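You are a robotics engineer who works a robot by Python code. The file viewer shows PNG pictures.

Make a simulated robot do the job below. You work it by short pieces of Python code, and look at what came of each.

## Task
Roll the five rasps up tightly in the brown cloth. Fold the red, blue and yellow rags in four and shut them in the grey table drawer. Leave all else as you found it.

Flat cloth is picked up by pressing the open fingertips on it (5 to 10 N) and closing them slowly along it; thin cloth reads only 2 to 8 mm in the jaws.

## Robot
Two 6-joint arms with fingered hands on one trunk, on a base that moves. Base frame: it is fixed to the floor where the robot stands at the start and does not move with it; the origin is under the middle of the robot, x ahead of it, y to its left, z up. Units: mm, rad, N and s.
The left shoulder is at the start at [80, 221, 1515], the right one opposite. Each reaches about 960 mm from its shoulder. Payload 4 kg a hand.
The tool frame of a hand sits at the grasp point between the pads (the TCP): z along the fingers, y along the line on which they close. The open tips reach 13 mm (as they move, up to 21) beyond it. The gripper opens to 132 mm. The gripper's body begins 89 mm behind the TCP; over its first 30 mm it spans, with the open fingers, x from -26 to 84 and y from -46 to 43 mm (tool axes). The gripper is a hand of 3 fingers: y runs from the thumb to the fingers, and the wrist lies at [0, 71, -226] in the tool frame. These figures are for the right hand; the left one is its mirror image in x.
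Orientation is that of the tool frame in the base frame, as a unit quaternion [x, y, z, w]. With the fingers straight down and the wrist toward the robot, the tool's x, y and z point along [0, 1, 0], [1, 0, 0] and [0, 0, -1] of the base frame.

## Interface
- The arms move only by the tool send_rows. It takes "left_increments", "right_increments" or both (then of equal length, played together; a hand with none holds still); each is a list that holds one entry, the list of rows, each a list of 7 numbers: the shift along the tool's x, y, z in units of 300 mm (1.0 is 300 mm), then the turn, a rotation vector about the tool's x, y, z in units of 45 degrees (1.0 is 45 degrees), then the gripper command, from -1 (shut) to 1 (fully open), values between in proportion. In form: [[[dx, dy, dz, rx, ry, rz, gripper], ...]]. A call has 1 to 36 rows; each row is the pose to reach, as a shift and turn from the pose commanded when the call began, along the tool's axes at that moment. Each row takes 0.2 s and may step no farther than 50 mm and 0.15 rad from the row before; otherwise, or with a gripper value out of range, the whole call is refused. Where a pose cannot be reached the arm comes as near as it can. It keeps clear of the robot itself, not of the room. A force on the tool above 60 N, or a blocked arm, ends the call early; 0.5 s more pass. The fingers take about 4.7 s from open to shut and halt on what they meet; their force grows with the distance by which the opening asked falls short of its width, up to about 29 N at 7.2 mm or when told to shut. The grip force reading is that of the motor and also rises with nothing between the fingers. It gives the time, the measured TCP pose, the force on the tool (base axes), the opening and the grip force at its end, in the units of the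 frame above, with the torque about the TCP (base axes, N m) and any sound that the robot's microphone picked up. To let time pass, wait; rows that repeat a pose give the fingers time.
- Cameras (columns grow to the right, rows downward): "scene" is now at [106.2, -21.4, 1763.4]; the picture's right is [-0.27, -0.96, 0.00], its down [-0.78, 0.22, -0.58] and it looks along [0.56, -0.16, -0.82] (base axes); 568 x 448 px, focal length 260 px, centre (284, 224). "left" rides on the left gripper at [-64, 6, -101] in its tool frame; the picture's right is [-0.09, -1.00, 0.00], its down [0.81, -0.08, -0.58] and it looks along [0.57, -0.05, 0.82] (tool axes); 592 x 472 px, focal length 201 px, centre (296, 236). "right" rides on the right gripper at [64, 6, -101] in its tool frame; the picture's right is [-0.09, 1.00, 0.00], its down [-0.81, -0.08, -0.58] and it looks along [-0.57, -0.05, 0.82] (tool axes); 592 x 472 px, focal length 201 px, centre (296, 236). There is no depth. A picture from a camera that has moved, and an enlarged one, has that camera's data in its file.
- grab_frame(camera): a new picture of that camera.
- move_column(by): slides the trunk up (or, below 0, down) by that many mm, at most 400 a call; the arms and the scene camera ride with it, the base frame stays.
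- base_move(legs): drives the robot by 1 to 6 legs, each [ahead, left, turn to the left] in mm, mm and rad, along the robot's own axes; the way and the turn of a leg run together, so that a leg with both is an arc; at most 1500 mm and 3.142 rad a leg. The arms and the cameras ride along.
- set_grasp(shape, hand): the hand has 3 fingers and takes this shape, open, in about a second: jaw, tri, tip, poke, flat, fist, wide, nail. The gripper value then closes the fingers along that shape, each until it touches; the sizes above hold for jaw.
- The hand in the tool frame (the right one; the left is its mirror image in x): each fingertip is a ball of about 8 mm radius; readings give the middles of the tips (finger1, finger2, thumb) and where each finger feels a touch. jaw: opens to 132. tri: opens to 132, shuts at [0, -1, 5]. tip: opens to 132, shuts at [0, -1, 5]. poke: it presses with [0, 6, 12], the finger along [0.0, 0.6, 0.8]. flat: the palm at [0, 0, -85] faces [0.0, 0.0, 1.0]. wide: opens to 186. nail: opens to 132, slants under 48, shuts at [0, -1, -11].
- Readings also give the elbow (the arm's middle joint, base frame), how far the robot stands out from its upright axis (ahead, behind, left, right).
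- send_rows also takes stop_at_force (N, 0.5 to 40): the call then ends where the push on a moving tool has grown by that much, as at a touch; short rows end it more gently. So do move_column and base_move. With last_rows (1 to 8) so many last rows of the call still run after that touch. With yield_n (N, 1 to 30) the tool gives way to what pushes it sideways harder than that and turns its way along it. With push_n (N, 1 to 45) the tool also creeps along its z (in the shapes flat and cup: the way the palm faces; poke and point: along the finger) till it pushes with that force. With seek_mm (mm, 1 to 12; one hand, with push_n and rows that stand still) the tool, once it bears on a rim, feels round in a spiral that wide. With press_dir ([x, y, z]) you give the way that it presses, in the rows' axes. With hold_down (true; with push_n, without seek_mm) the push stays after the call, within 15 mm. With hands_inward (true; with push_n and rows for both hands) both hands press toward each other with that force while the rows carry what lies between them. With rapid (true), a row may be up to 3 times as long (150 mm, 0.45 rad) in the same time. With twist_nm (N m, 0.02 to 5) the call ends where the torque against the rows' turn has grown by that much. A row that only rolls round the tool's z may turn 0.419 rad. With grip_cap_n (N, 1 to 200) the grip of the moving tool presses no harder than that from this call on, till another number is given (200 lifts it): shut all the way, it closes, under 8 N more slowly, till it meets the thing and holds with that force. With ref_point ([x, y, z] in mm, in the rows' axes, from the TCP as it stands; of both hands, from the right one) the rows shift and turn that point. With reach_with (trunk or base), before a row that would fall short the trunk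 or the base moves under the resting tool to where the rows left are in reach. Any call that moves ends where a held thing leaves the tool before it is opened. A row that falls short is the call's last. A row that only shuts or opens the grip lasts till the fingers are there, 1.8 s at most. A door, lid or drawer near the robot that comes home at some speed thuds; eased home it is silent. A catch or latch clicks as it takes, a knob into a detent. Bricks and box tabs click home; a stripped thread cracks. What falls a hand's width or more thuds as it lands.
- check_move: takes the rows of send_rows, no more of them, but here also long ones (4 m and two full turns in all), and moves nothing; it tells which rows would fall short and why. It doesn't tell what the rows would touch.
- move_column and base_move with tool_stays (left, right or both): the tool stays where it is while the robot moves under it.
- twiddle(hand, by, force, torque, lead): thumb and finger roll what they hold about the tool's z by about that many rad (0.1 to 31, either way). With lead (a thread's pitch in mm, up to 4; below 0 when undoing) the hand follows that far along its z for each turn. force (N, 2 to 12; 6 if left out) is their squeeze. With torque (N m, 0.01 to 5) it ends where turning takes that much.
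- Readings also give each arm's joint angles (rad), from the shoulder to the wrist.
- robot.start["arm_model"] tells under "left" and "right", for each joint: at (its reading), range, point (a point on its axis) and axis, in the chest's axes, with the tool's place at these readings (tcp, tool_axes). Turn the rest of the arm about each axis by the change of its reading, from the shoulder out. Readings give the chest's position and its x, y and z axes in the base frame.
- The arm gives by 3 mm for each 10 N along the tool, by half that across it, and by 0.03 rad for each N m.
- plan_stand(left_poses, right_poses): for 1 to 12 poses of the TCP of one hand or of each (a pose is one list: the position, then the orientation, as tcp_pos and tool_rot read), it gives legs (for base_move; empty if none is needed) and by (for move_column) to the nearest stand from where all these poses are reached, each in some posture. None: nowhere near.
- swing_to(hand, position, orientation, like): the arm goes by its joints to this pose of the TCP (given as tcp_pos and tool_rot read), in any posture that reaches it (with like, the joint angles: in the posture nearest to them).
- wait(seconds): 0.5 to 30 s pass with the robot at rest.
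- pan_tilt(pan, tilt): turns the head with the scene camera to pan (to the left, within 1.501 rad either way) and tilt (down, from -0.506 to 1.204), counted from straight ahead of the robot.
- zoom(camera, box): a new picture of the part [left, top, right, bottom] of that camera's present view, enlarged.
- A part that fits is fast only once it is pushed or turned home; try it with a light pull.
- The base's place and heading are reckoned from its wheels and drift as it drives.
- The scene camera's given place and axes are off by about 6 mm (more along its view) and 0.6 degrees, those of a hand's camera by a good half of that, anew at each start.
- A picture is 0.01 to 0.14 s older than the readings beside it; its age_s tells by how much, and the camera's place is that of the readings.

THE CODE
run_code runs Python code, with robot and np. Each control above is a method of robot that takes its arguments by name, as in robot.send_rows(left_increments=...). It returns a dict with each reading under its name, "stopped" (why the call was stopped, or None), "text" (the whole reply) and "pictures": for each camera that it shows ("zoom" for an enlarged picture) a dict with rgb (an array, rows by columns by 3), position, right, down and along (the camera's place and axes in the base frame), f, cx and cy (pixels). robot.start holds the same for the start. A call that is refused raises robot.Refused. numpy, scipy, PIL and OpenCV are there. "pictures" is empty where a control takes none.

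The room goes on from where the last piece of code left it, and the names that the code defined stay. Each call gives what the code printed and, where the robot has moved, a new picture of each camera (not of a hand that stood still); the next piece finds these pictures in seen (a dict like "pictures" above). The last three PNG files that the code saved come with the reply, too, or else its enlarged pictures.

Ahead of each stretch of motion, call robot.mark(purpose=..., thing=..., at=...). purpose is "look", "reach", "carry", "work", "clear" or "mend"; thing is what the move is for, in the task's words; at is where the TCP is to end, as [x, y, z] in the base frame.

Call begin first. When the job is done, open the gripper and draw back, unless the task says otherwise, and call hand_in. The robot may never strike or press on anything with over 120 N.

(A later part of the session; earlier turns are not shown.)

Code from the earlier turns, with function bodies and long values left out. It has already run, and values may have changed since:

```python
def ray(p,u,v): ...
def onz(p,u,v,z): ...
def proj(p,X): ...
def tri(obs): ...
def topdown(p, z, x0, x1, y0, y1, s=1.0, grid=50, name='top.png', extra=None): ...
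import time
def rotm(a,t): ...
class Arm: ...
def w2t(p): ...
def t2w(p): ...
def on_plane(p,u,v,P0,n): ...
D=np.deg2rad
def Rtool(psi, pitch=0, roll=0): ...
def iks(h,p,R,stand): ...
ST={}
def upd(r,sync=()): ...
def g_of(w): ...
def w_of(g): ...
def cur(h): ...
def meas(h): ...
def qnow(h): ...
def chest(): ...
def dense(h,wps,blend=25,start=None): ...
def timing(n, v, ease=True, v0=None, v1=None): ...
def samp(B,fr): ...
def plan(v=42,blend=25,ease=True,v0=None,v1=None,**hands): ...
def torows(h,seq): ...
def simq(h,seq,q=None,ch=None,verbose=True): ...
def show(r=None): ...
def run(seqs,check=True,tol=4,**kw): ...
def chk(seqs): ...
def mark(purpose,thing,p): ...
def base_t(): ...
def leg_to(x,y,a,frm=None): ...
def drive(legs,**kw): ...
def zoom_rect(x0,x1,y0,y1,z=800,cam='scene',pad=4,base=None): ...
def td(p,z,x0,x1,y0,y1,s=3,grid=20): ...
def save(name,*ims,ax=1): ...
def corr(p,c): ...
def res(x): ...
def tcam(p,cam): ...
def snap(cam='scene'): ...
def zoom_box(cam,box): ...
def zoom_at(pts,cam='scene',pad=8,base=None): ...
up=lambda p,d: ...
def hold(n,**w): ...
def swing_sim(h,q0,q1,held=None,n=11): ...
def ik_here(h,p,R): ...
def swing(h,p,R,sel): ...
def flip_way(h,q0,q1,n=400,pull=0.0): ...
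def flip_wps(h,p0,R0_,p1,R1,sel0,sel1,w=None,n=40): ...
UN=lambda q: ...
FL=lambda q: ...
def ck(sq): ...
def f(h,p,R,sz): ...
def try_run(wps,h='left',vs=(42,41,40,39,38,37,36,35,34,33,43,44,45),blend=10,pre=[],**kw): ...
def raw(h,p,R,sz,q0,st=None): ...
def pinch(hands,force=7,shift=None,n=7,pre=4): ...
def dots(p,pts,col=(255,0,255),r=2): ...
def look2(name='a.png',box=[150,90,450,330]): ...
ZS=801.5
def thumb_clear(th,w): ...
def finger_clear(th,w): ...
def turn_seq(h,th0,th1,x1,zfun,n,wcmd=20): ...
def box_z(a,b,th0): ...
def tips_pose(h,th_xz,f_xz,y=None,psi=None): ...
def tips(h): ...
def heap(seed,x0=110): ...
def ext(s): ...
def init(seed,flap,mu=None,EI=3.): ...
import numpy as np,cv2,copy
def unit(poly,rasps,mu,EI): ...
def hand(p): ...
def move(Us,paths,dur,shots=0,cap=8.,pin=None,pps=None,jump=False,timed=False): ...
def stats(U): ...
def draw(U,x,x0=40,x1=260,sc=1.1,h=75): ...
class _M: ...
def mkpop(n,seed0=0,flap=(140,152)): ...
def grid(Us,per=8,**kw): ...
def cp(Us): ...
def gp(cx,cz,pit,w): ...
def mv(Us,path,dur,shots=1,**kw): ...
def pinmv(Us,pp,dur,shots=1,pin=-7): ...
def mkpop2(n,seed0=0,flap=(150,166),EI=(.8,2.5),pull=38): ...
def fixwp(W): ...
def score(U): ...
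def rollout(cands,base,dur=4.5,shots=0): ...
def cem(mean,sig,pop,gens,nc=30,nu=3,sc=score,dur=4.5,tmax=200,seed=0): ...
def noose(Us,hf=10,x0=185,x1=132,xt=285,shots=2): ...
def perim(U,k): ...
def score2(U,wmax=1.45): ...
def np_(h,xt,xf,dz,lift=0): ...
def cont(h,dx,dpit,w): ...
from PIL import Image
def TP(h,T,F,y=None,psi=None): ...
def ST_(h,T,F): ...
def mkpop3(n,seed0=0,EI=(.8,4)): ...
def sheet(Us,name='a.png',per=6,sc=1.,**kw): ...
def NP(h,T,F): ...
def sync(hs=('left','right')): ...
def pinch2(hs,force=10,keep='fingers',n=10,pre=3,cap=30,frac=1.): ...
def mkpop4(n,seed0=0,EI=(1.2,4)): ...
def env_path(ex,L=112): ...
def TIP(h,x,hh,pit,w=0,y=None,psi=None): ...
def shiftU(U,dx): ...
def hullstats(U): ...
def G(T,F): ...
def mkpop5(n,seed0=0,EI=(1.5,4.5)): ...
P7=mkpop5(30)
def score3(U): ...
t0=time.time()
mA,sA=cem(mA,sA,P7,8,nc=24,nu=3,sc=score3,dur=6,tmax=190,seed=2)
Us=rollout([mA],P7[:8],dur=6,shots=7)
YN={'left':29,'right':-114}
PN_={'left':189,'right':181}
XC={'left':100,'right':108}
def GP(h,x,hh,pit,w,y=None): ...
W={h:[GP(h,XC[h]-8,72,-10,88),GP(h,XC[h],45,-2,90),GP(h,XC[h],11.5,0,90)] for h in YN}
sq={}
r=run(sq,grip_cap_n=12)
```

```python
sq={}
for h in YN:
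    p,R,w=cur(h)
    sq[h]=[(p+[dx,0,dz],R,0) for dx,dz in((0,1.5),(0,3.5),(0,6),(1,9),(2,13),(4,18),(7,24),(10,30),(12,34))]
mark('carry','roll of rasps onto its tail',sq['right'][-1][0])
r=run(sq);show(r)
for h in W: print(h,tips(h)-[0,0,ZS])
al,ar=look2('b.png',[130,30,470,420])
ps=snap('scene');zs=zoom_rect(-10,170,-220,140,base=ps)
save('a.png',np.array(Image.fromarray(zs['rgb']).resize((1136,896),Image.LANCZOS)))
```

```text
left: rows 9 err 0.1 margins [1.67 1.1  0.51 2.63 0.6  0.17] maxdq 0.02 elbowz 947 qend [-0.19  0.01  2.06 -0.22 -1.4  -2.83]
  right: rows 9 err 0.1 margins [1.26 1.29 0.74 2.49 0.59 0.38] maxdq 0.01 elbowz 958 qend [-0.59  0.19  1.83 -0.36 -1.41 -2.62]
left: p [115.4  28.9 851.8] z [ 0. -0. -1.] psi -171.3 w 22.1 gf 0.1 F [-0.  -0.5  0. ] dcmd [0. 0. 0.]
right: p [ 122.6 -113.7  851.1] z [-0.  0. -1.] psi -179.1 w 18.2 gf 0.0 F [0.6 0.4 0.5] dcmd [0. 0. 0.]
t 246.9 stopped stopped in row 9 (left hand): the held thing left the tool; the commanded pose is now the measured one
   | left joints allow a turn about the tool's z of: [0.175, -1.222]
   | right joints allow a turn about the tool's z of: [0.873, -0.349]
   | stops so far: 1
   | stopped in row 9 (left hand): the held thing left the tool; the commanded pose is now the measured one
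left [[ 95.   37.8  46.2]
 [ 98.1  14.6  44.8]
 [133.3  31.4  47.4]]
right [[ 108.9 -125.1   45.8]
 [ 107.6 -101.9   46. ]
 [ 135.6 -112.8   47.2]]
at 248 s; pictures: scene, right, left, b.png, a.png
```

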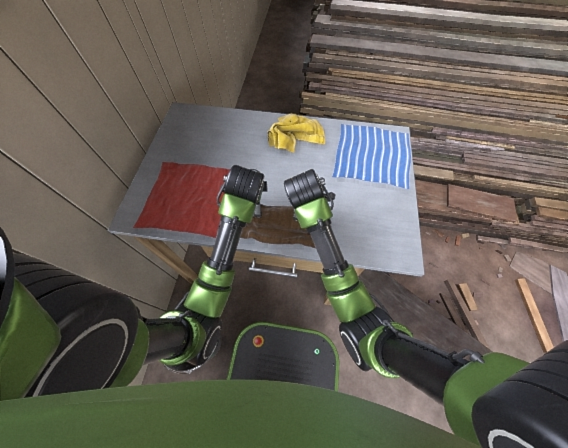

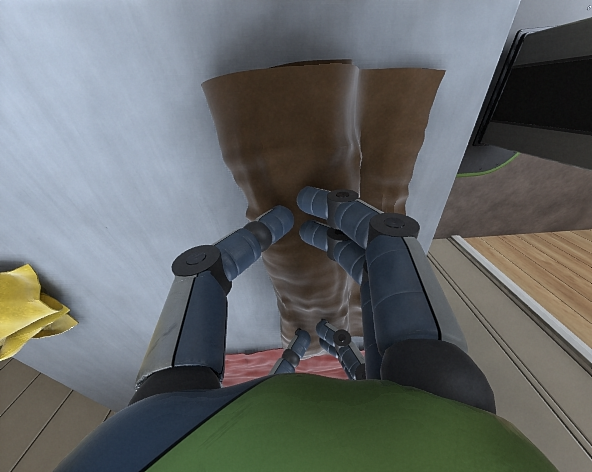

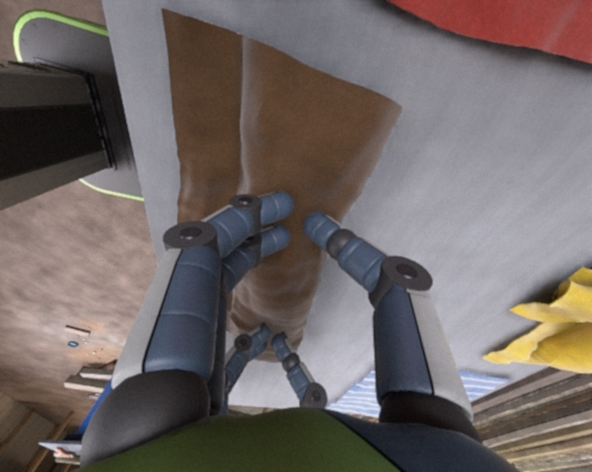

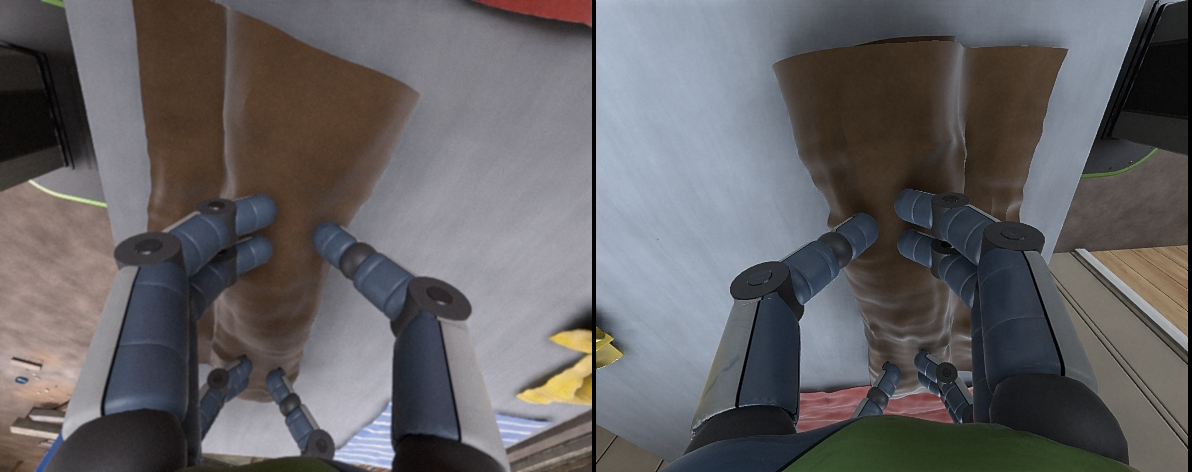

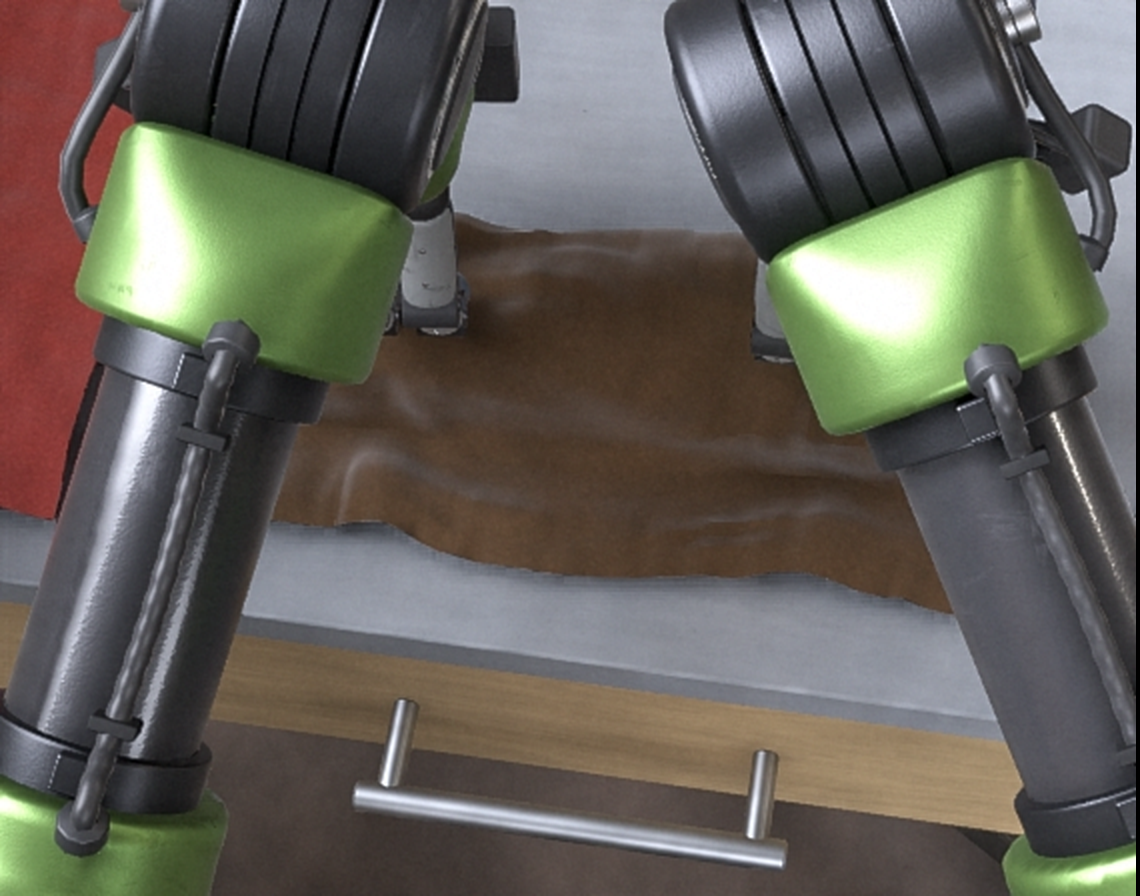

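```python
sync()
al=zoom_box('left',[130,0,470,420]);ar=zoom_box('right',[160,30,480,420])
save('a.png',td(al,ZS+15,0,190,-215,130,s=3),td(ar,ZS+15,0,190,-215,130,s=3),td(zs,ZS+15,0,190,-215,130,s=3),ax=0)
print(al['position'],ar['position'],zs['position'])
```

```text
[ 98.98  92.14 951.79] [ 118.45 -179.25  954.15] [-284.19 -123.8  1556.34]
at 248 s; pictures: a.png
```

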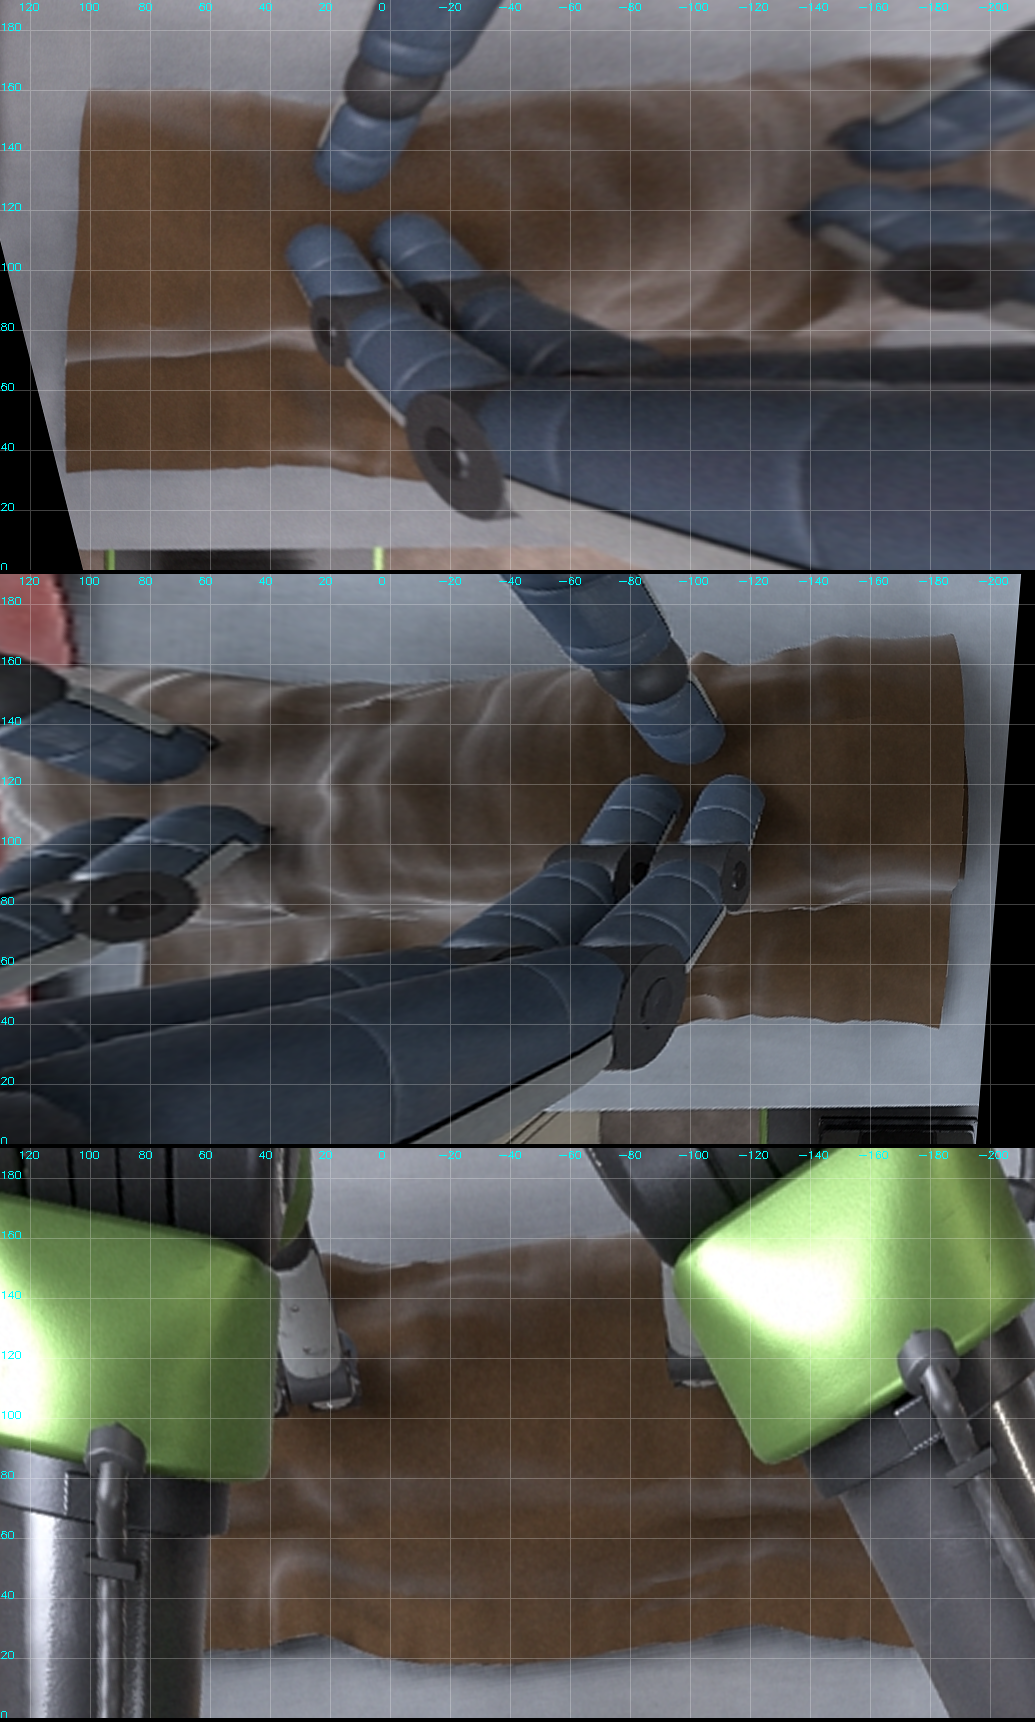

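```python
P8=[shiftU(U,11) for U in P7]
def loopP(U,k):
    q=U['z'][U['cl'][k]][:50];return cv2.arcLength(cv2.convexHull(np.c_[q.real,q.imag].astype(np.float32)),True),q.real.min(),q.real.max()
Us=cp(P8[:10]);print(np.round(np.mean([loopP(U,k) for U in Us for k in(0,1)],0)))
mv(Us,[G((158,90),(58,55)),G((158,44),(58,7.3))],.7,1,jump=True)
mv(Us,[G((108,44),(8,7.3))],1.2,1)
print(np.round(np.mean([loopP(U,k) for U in Us for k in(0,1)],0)))
mv(Us,[G((112,60),(10,35)),G((160,55),(60,45))],.9,1)
print(np.round(np.mean([loopP(U,k) for U in Us for k in(0,1)],0)))
mv(Us,[G((160,8),(60,8))],.7,1)
mv(Us,[G((90,8),(64,8))],1.4,1,cap=20)
mv(Us,[gp(84,22,12,0),gp(120,62,20,0)],1.6,1,cap=20)
mv(Us,[gp(80,38,10,0),gp(55,24,0,0)],1.2,1,cap=20)
mv(Us,[gp(65,14,0,60),gp(65,80,0,70)],1.2,1,cap=20)
print(np.round([np.ravel(hullstats(U)[:,:6]) for U in Us],1))
sheet(Us[:6],per=9,x0=-20,x1=185,h=120,sc=1)
```

```text
[192.  71. 154.]
[187.  52. 132.]
[188.  55. 136.]
[[  1.4   1.3  51.6  55.1 176.9  35.3   1.4   1.2  55.4  36.8 160.8  40.6]
 [  1.5   1.4  69.8  35.4 178.9  40.2   1.6   1.4  55.6  39.7 152.   30.8]
 [  1.4   1.2  67.7  39.1 178.4  46.5   1.4   1.2  58.3  35.2 159.9  42. ]
 [  1.5   1.2  69.3  35.6 176.9  49.6   1.5   1.2  58.5  35.3 156.9  49.8]
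 [  1.2   1.1  86.6  29.2 199.   78.5   1.5   1.2  66.   32.1 164.8  44.4]
 [  1.5   1.2  70.6  34.6 174.   56.7   1.5   1.3  64.9  39.6 172.2  38.4]
 [  1.5   1.3  69.7  41.5 179.3  38.8   1.5   1.4  58.   36.4 155.8  39.6]
 [  1.4   1.2  68.4  38.2 172.5  58.7   1.2   1.1  58.6  34.2 155.6  50. ]
 [  1.2   0.1  68.6  35.  170.6  55.    1.3   1.1  63.4  47.7 176.8  30. ]
 [  1.5   1.4  58.6  41.6 161.1  46.1   1.2   1.1  92.7  29.7 209.7  73.6]]
at 248 s; pictures: a.png
```

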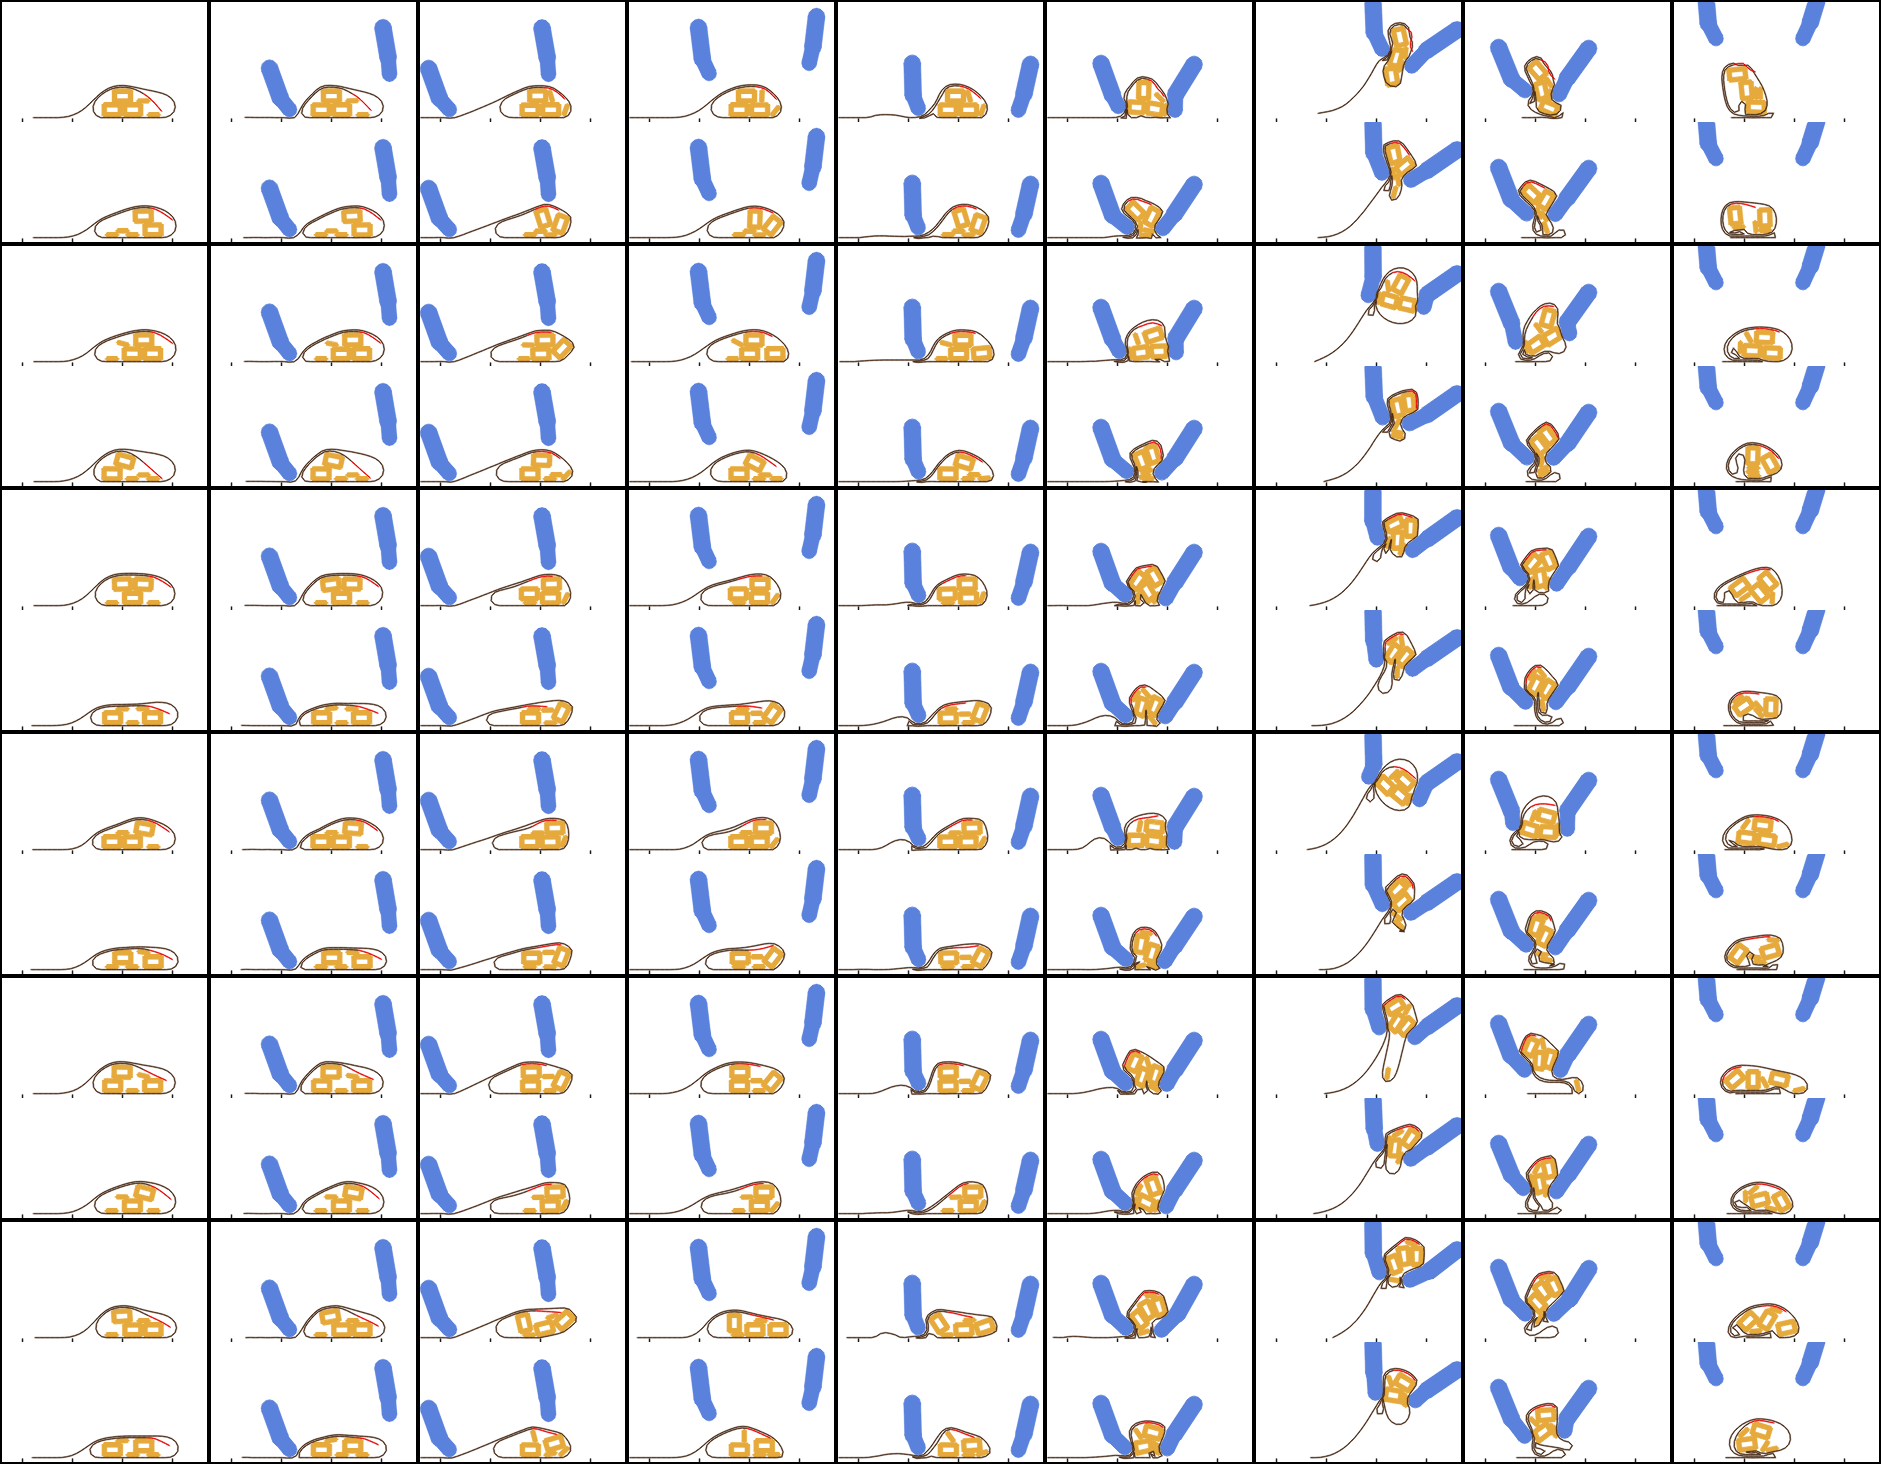

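```python
def trial(base,drag=8,xf=60,H=100,pl=15,shots=0):
    Us=cp(base)
    if drag is not None:
        mv(Us,[G((158,90),(58,55)),G((158,44),(58,7.3))],.6,0,jump=True)
        mv(Us,[G((drag+100,44),(drag,7.3))],1.0,0)
        mv(Us,[G((drag+104,60),(drag+2,35)),G((160,55),(xf,45))],.7,0)
    else: mv(Us,[G((165,55),(xf,45))],.2,0,jump=True)
    mv(Us,[G((165,8),(xf,8))],.6,shots)
    mv(Us,[G((xf+30,8),(xf+4,8))],1.3,shots,cap=20)
    mv(Us,[gp(xf+24,22,10,0),gp(170,H,10,0)],1.6,shots,cap=20)
    mv(Us,[gp(150,H-20,10,0),gp(120,48,pl,0),gp(90,26,pl,0)],1.4,2*shots,cap=20)
    mv(Us,[gp(95,16,pl/2,60),gp(95,80,0,70)],1.1,shots,cap=20)
    return Us
t0=time.time()
for kw in (dict(drag=8,xf=60),dict(drag=8,xf=68),dict(drag=22,xf=66),dict(drag=None,xf=66,H=80),dict(drag=None,xf=74,H=80),dict(drag=8,xf=64,pl=35)):
    Us=trial(P8[:14],**kw);Hs=np.array([hullstats(U) for U in Us]).reshape(-1,9)
    print(kw,'med',np.round(np.median(Hs,0),1),'p20 net',np.round(np.percentile(Hs[:,0],20),2),'p80 w',np.round(np.percentile(Hs[:,2],80)),round(time.time()-t0))
Us=trial(P8[:6],drag=8,xf=64,shots=1);sheet(Us,per=7,x0=10,x1=230,h=150,sc=1)
```

```text
{'drag': 8, 'xf': 60} med [  1.6   1.3  66.2  36.5 171.5  43.3  96.9   6.8   0.7] p20 net 1.49 p80 w 74.0 14
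{'drag': 8, 'xf': 68} med [  1.5   1.2  75.6  36.4 193.2  49.9  98.9   0.4   0.8] p20 net 1.36 p80 w 85.0 28
{'drag': 22, 'xf': 66} med [  1.7   1.4  72.   41.  186.5  42.5  95.4  19.    0.8] p20 net 1.61 p80 w 84.0 42
{'drag': None, 'xf': 66, 'H': 80} med [  1.9   1.8  69.7  36.5 176.5  48.4  95.9  26.8   0.8] p20 net 1.86 p80 w 75.0 53
{'drag': None, 'xf': 74, 'H': 80} med [  1.9   1.6  69.9  36.9 180.5  46.9  97.7  22.1   0.8] p20 net 1.76 p80 w 84.0 64
{'drag': 8, 'xf': 64, 'pl': 35} med [  1.6   1.3  77.1  40.3 192.8  45.7 101.5   3.3   0.8] p20 net 1.45 p80 w 91.0 78
at 248 s; pictures: a.png
```

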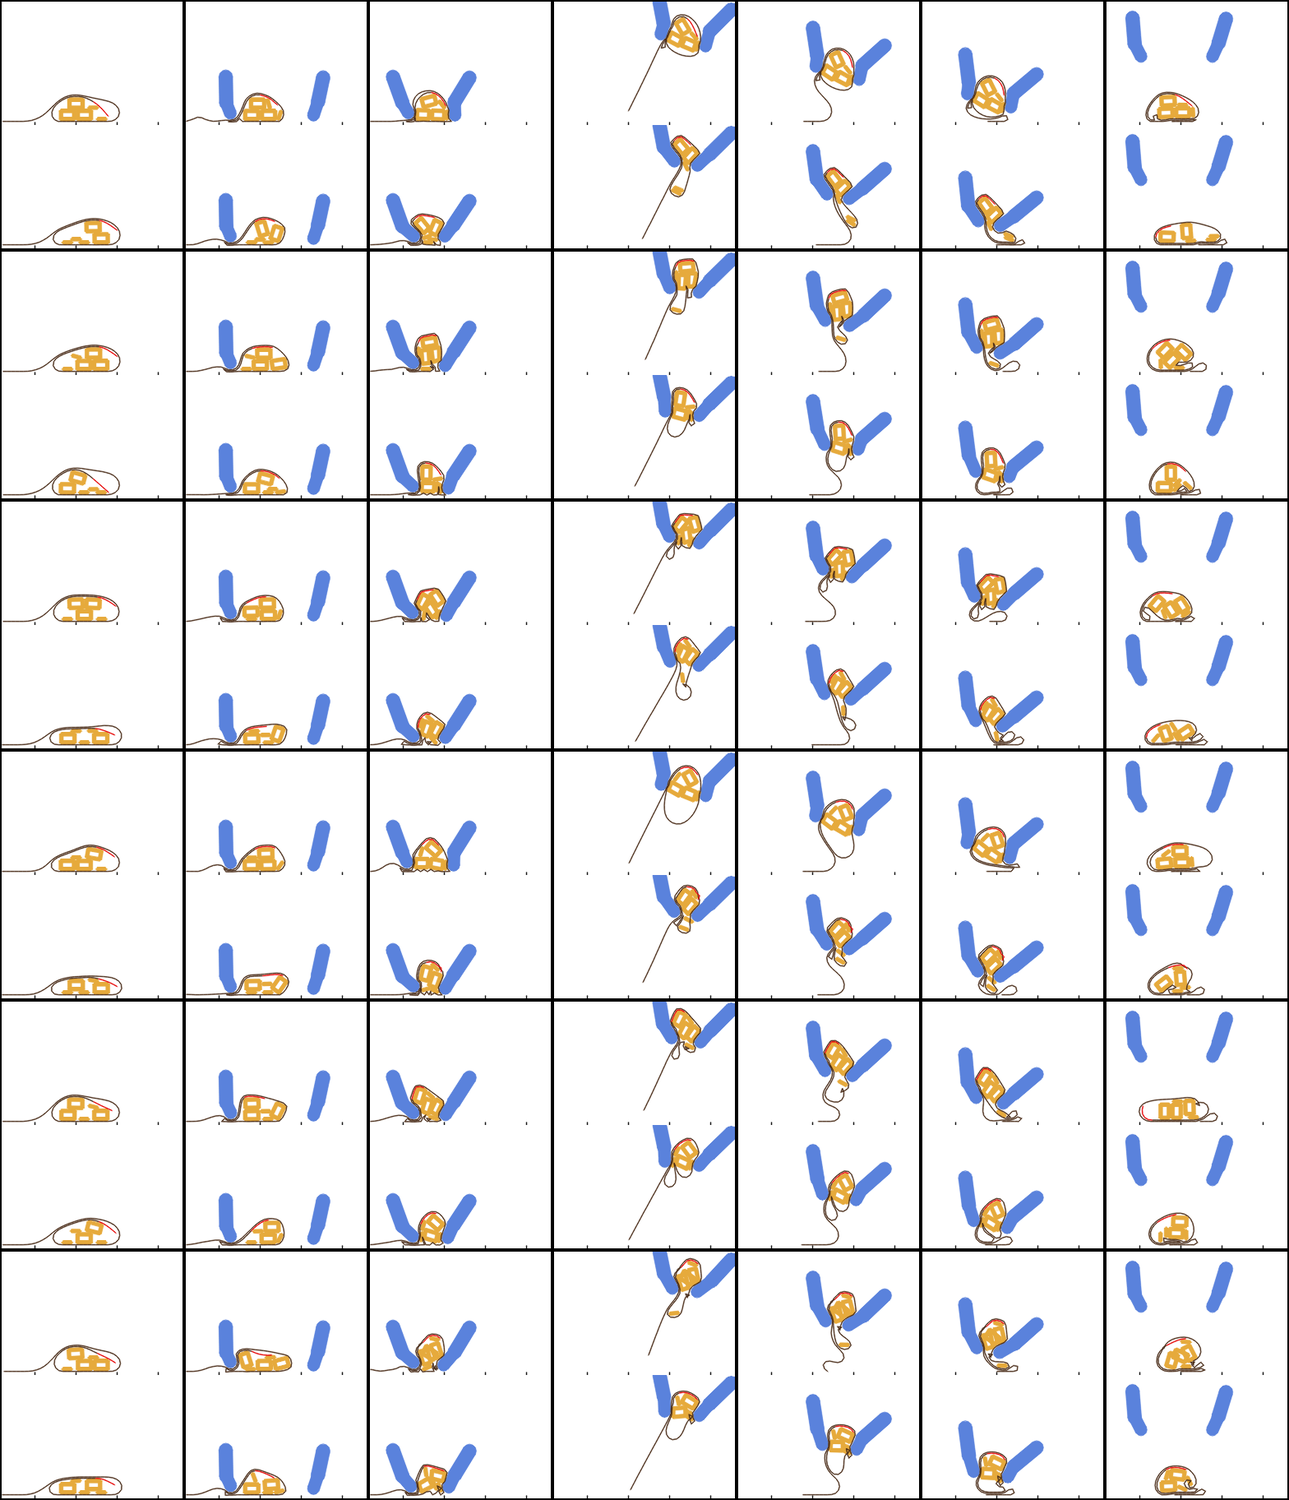

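```python
sync()
XF={'left':66,'right':74}
sq={}
for h in YN:
    p,R,w=cur(h);w0=ST[h+'_grip_width']
    a=GP(h,XF[h]+54,54,1,88);b=GP(h,XF[h]+53.5,30,1.2,88);c=GP(h,XF[h]+52.5,10.5,1.5,88)
    sq[h]=samp(dense(h,[a],0,start=(p,R,12)),np.arange(1,12)/11)+samp(dense(h,[b,c],0,start=a),[.15,.4,.65,.85,1])
print(ck(sq))
mark('mend','roll of rasps',sq['right'][-1][0])
r=run(sq);show(r)
for h in W: print(h,tips(h)-[0,0,ZS])
al,ar=look2('b.png',[130,30,470,400])
```

```text
every row is in reach
  left: rows 16 err 0.0 margins [1.68 1.15 0.51 2.64 0.56 0.16] maxdq 0.03 elbowz 948 qend [-0.19 -0.    1.96 -0.22 -1.33 -2.82]
  right: rows 16 err 0.1 margins [1.28 1.34 0.73 2.51 0.56 0.36] maxdq 0.03 elbowz 962 qend [-0.58  0.18  1.74 -0.35 -1.34 -2.6 ]
left: p [117.9  28.8 816.3] z [-0.03  0.   -1.  ] psi -170.8 w 87.5 gf 0.2 F [ 0.3 -0.1  0.9] dcmd [-0.2 -0.2 -0.3]
right: p [ 126.2 -114.1  816.4] z [-0.03 -0.   -1.  ] psi -179.1 w 88.4 gf 0.1 F [0.4 0.7 0.5] dcmd [ 0.1 -0.1 -0.2]
t 251.5 stopped None
   | left joints allow a turn about the tool's z of: [0.175, -1.222]
   | right joints allow a turn about the tool's z of: [0.873, -0.349]
   | stops so far: 1
left [[ 65.1  32.2  10.6]
 [ 67.7   8.8  10.2]
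 [170.2  37.4   9.8]]
right [[  74.2 -127.    11.4]
 [  74.2 -103.3   10.2]
 [ 179.8 -113.3    9. ]]
at 252 s; pictures: scene, right, left, b.png
```

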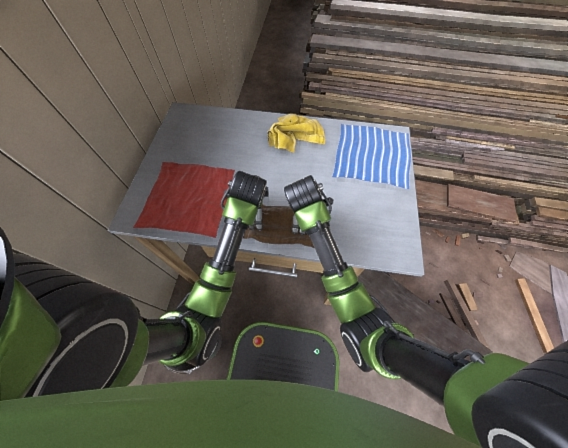

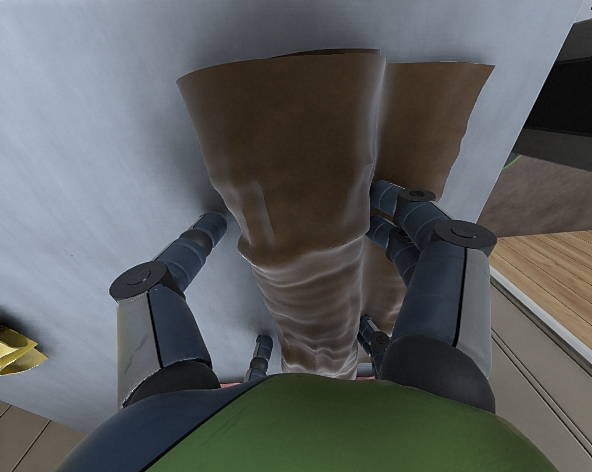

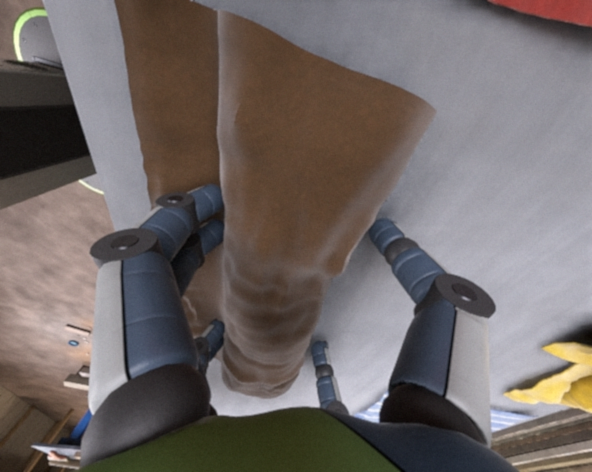

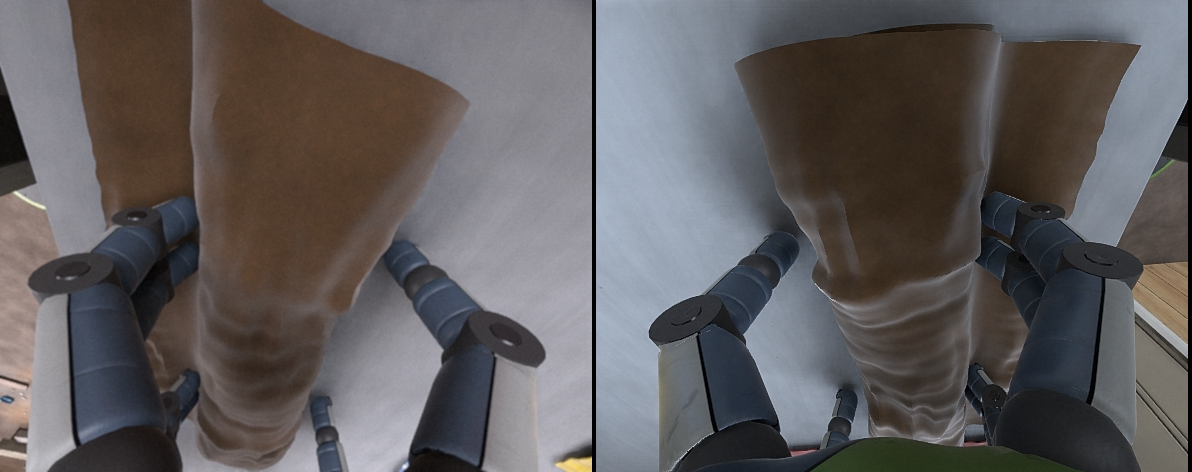

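```python
sq={}
for h in YN:
    p,R,w=cur(h)
    s=[(p,R,w)]*3
    for k in range(1,15):
        wk=max(0,w-5.5*k);s.append((p+[-min(w-wk,40)/2*.85,0,0],R,wk))
    sq[h]=s+[(s[-1][0],R,0)]*3
mark('work','grip the roll of rasps',sq['right'][-1][0])
r=run(sq,push_n=11,grip_cap_n=26);sync();show(r)
for h in W: print(h,tips(h)-[0,0,ZS])
al,ar=look2('b.png',[130,30,470,400])
```

```text
left: rows 20 err 0.0 margins [1.67 1.11 0.55 2.64 0.67 0.18] maxdq 0.01 elbowz 947 qend [-0.2  -0.04  2.01 -0.23 -1.33 -2.81]
  right: rows 20 err 0.0 margins [1.27 1.3  0.78 2.51 0.65 0.4 ] maxdq 0.01 elbowz 958 qend [-0.6   0.15  1.79 -0.36 -1.36 -2.59]
left: p [ 99.7  28.2 811.8] z [-0.03 -0.01 -1.  ] psi -171.1 w 28.6 gf 26.0 F [-3.  -2.4 12.5] dcmd [-0.4 -0.4  3.7]
right: p [ 109.7 -113.   813.4] z [-0.01  0.   -1.  ] psi -179.0 w 28.4 gf 5.0 F [ 2.1  1.7 10.1] dcmd [0.3 0.3 3. ]
t 256.1 stopped None
   | left_mean force: [-1.18, -1.56, 9.98]
   | left_touch: [-, [12.1, 17.0, 10.1], [0.0, -9.3, -5.3]]
   | right_mean force: [3.1, 0.89, 10.75]
   | right_touch: [-, -, [-0.2, -12.9, 7.1]]
   | left joints allow a turn about the tool's z of: [0.175, -1.222]
   | right joints allow a turn about the tool's z of: [0.873, -0.349]
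   | stops so far: 1
left [[ 79.7  36.9   8.3]
 [ 83.2  13.2   7.9]
 [113.6  29.9   9.4]]
right [[  90.4 -125.     8.6]
 [  89.1 -101.1    8.7]
 [ 127.8 -113.     9.4]]
at 257 s; pictures: scene, right, left, b.png
```

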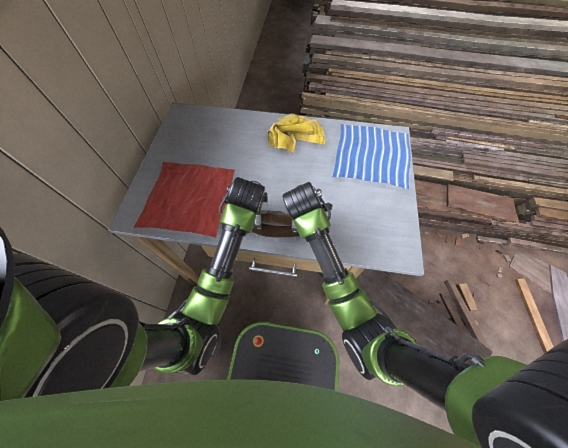

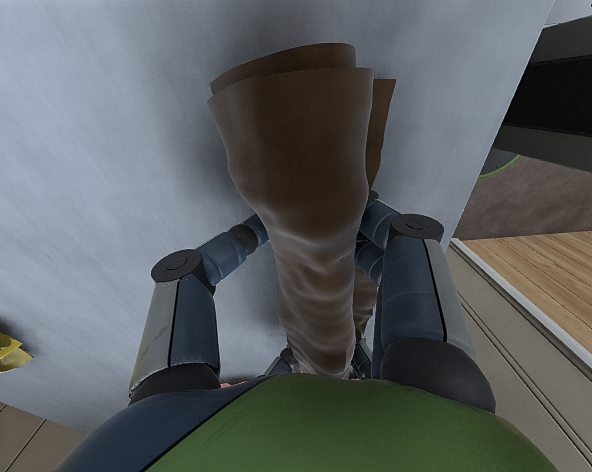

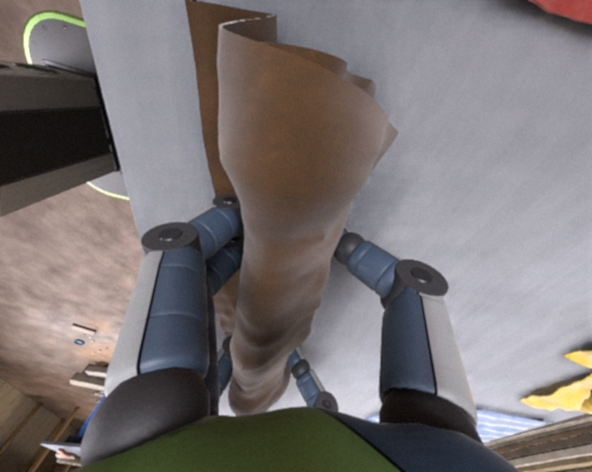

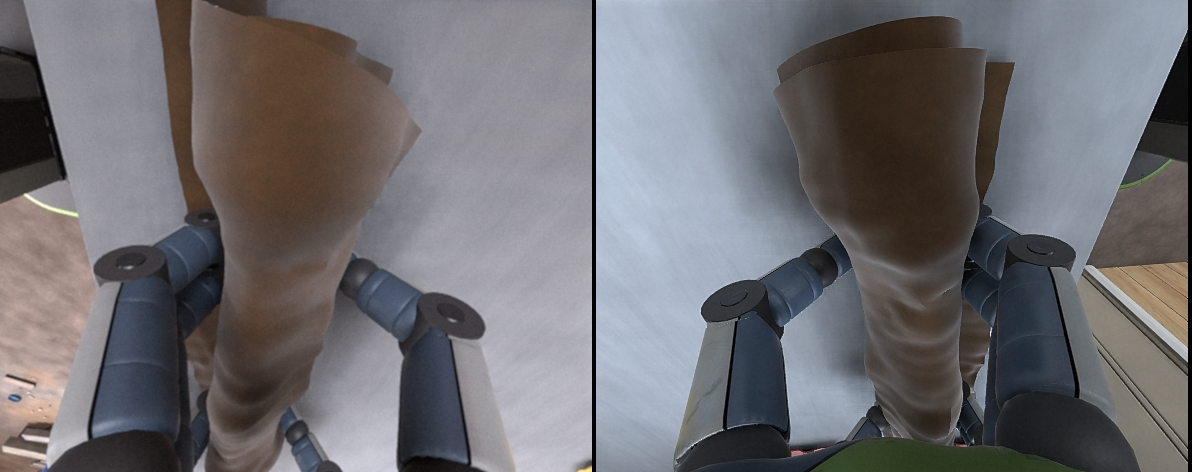

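```python
sq={}
for h in YN:
    p,R,w=cur(h)
    sq[h]=[(p+[dx,0,dz],rotm([0,1,0],D(pt))@R,0) for dx,dz,pt in((0,2,0),(0,4.5,0),(0,7,0),(1,10,.5),(2,14,1),(4,19,2),(8,26,3),(14,34,4.5),(22,43,6),(30,52,7.5),(37,60,9),(42,65,10),(44,67,10))]
mark('carry','roll of rasps onto its tail',sq['right'][-1][0])
r=run(sq);show(r)
for h in W: print(h,tips(h)-[0,0,ZS])
al,ar=look2('b.png',[130,10,470,420])
ps=snap('scene');zs=zoom_rect(20,220,-220,140,base=ps)
save('a.png',np.array(Image.fromarray(zs['rgb']).resize((1136,896),Image.LANCZOS)))
```

```text
left: rows 13 err 0.1 margins [1.68 1.11 0.56 2.65 0.37 0.11] maxdq 0.05 elbowz 947 qend [-0.15  0.23  1.87 -0.17 -1.64 -2.89]
  right: rows 13 err 0.1 margins [1.27 1.29 0.78 2.5  0.43 0.3 ] maxdq 0.04 elbowz 958 qend [-0.5   0.38  1.66 -0.23 -1.58 -2.71]
left: p [144.2  28.8 874.3] z [-0.2   0.   -0.98] psi -171.0 w 11.9 gf 26.0 F [-0.1 -0.5 -1.7] dcmd [ 0.1  0.2 -0.8]
right: p [ 154.1 -113.8  874.2] z [-0.2  -0.   -0.98] psi -178.9 w 22.9 gf 5.2 F [ 0.8 -0.2 -2.4] dcmd [ 0.8 -0.6 -3.2]
t 260.4 stopped None
   | left_touch: [-, -, [0.1, -2.2, -10.6]]
   | right_touch: [-, -, [0.4, -12.1, 9.7]]
   | left joints allow a turn about the tool's z of: [0.0, -0.873]
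   | right joints allow a turn about the tool's z of: [0.873, -0.349]
   | stops so far: 1
left [[132.7  39.6  71.6]
 [135.   15.1  70.3]
 [148.3  28.6  74.3]]
right [[ 135.5 -126.    71.3]
 [ 134.6 -102.3   72.6]
 [ 171.7 -113.6   66.6]]
at 260 s; pictures: scene, right, left, b.png, a.png
```

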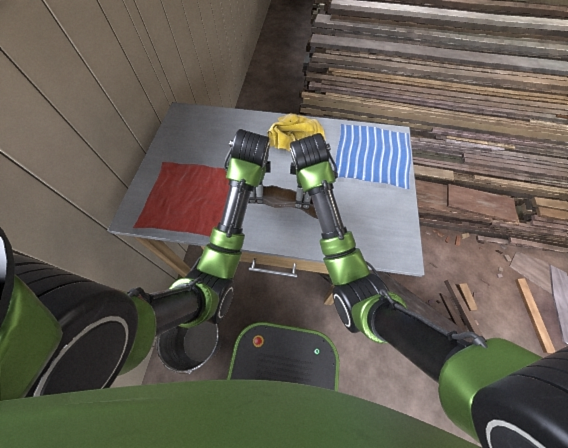

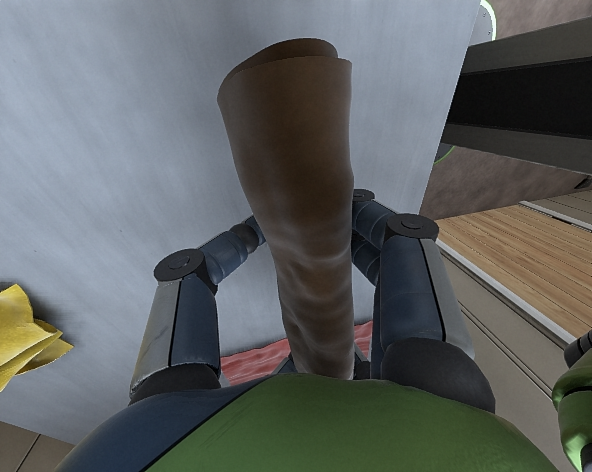

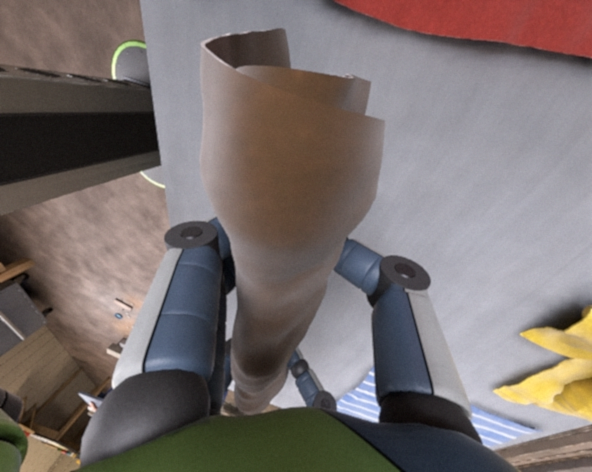

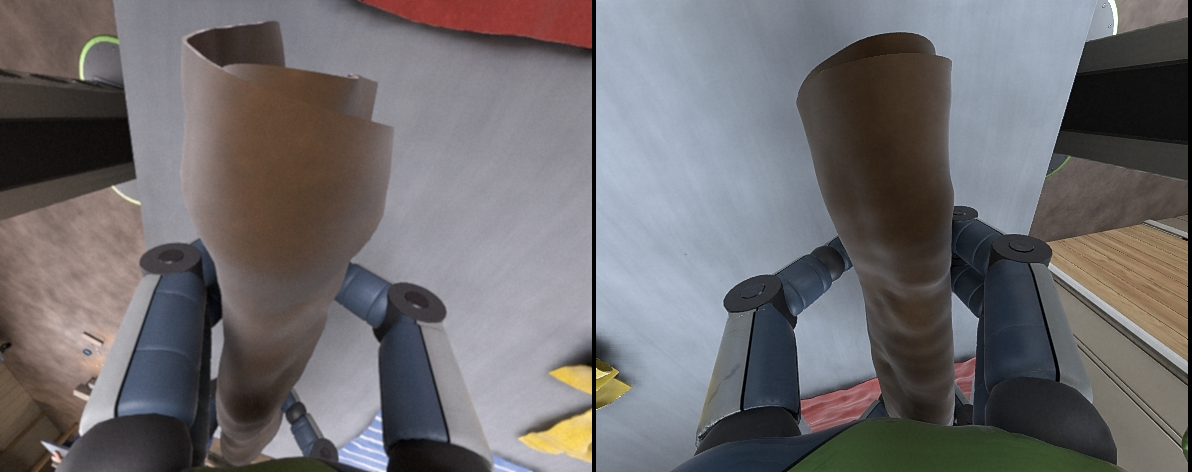

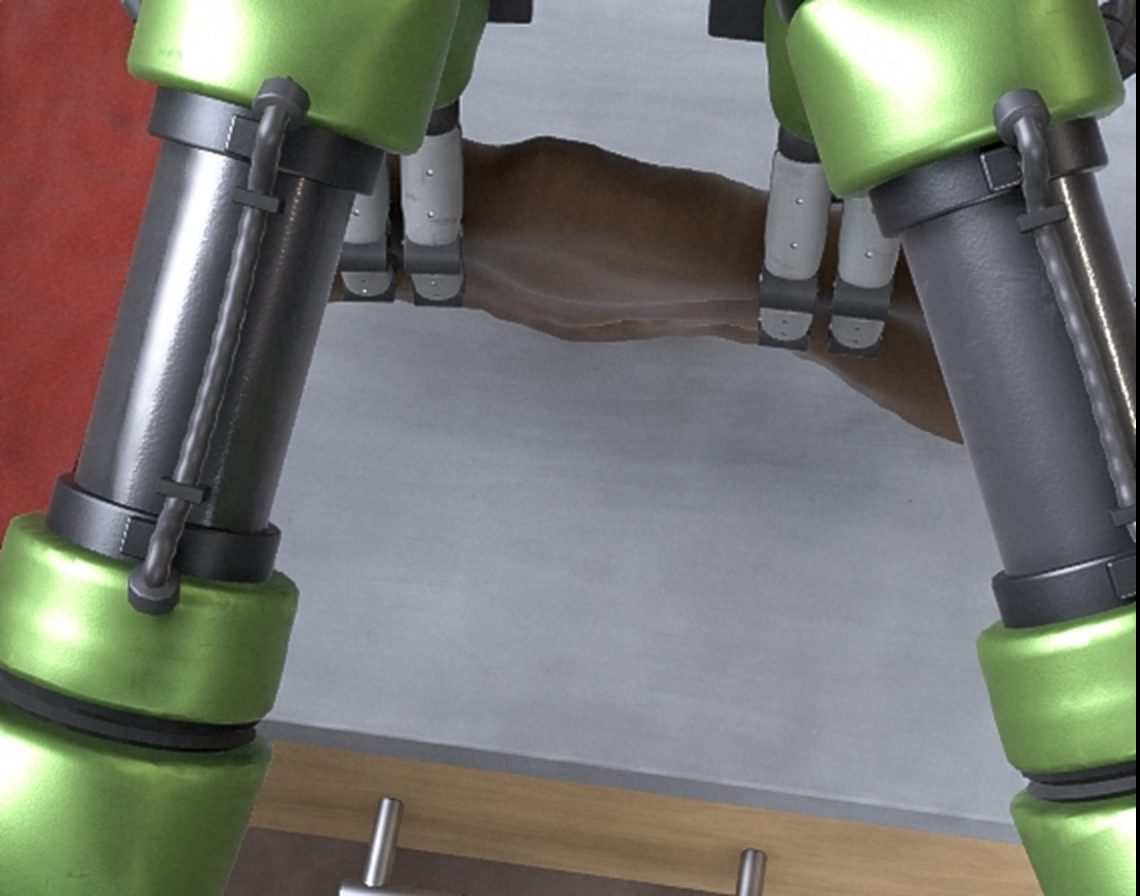

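```python
sync()
DY=-292
def rel(h,dx,dy,dz,dp):
    p,R,w=cur(h);return (p+[dx,dy,dz],rotm([0,1,0],D(dp))@R,0)
zc=np.mean([cur(h)[0][2] for h in YN]);print(zc,[cur(h)[0] for h in YN])
def dzto(h,z): return z-cur(h)[0][2]
W={h:[rel(h,0,DY*.5,dzto(h,880),0),rel(h,-4,DY,dzto(h,876),-2),rel(h,-28,DY,dzto(h,848),-6),rel(h,-58,DY,dzto(h,826),-10),rel(h,-72,DY,dzto(h,821),-10)] for h in YN}
sq=plan(**W,v=22,blend=12,v0=5,v1=4)
for h in sq: simq(h,sq[h])
print(ck(sq))
ps=snap('scene')
save('a.png',td(ps,ZS,-60,650,-540,540,s=1.3,grid=50))
```

```text
874.5910052263483 [array([144.24,  28.76, 874.3 ]), array([ 154.08, -113.77,  874.88])]
  left: rows 21 err 0.1 margins [1.01 1.38 0.68 2.3  0.34 0.12] maxdq 0.06 elbowz 966 qend [-0.85  0.29  1.61 -0.56 -1.51 -2.21]
  right: rows 21 err 119.9 margins [1.37 1.06 0.48 2.64 0.39 0.  ] maxdq 0.08 elbowz 947 qend [ 0.16 -0.09  2.08  0.11 -1.32 -3.  ]
left hand would fall short: row 13, 14, 15, 16, 17, 18, 19, 20, 21 (row 13: the arm would meet the other arm; short by 17.0 mm and 0.0 rad; the last pose is in reach with the trunk moved by 150.0 mm; with reach_with the robot looks for a place from which the rows are in reach)
right hand would fall short: row 10, 11, 12, 13, 14, 15, 16, 17, 18, 19, 20, 21 (row 10: joint 6 at its end (1 is at the shoulder); short by 12.0 mm and 0.0 rad; another posture of the arm reaches the last pose; with reach_with the robot looks for a place from which the rows are in reach)
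at 260 s; pictures: scene, a.png
```

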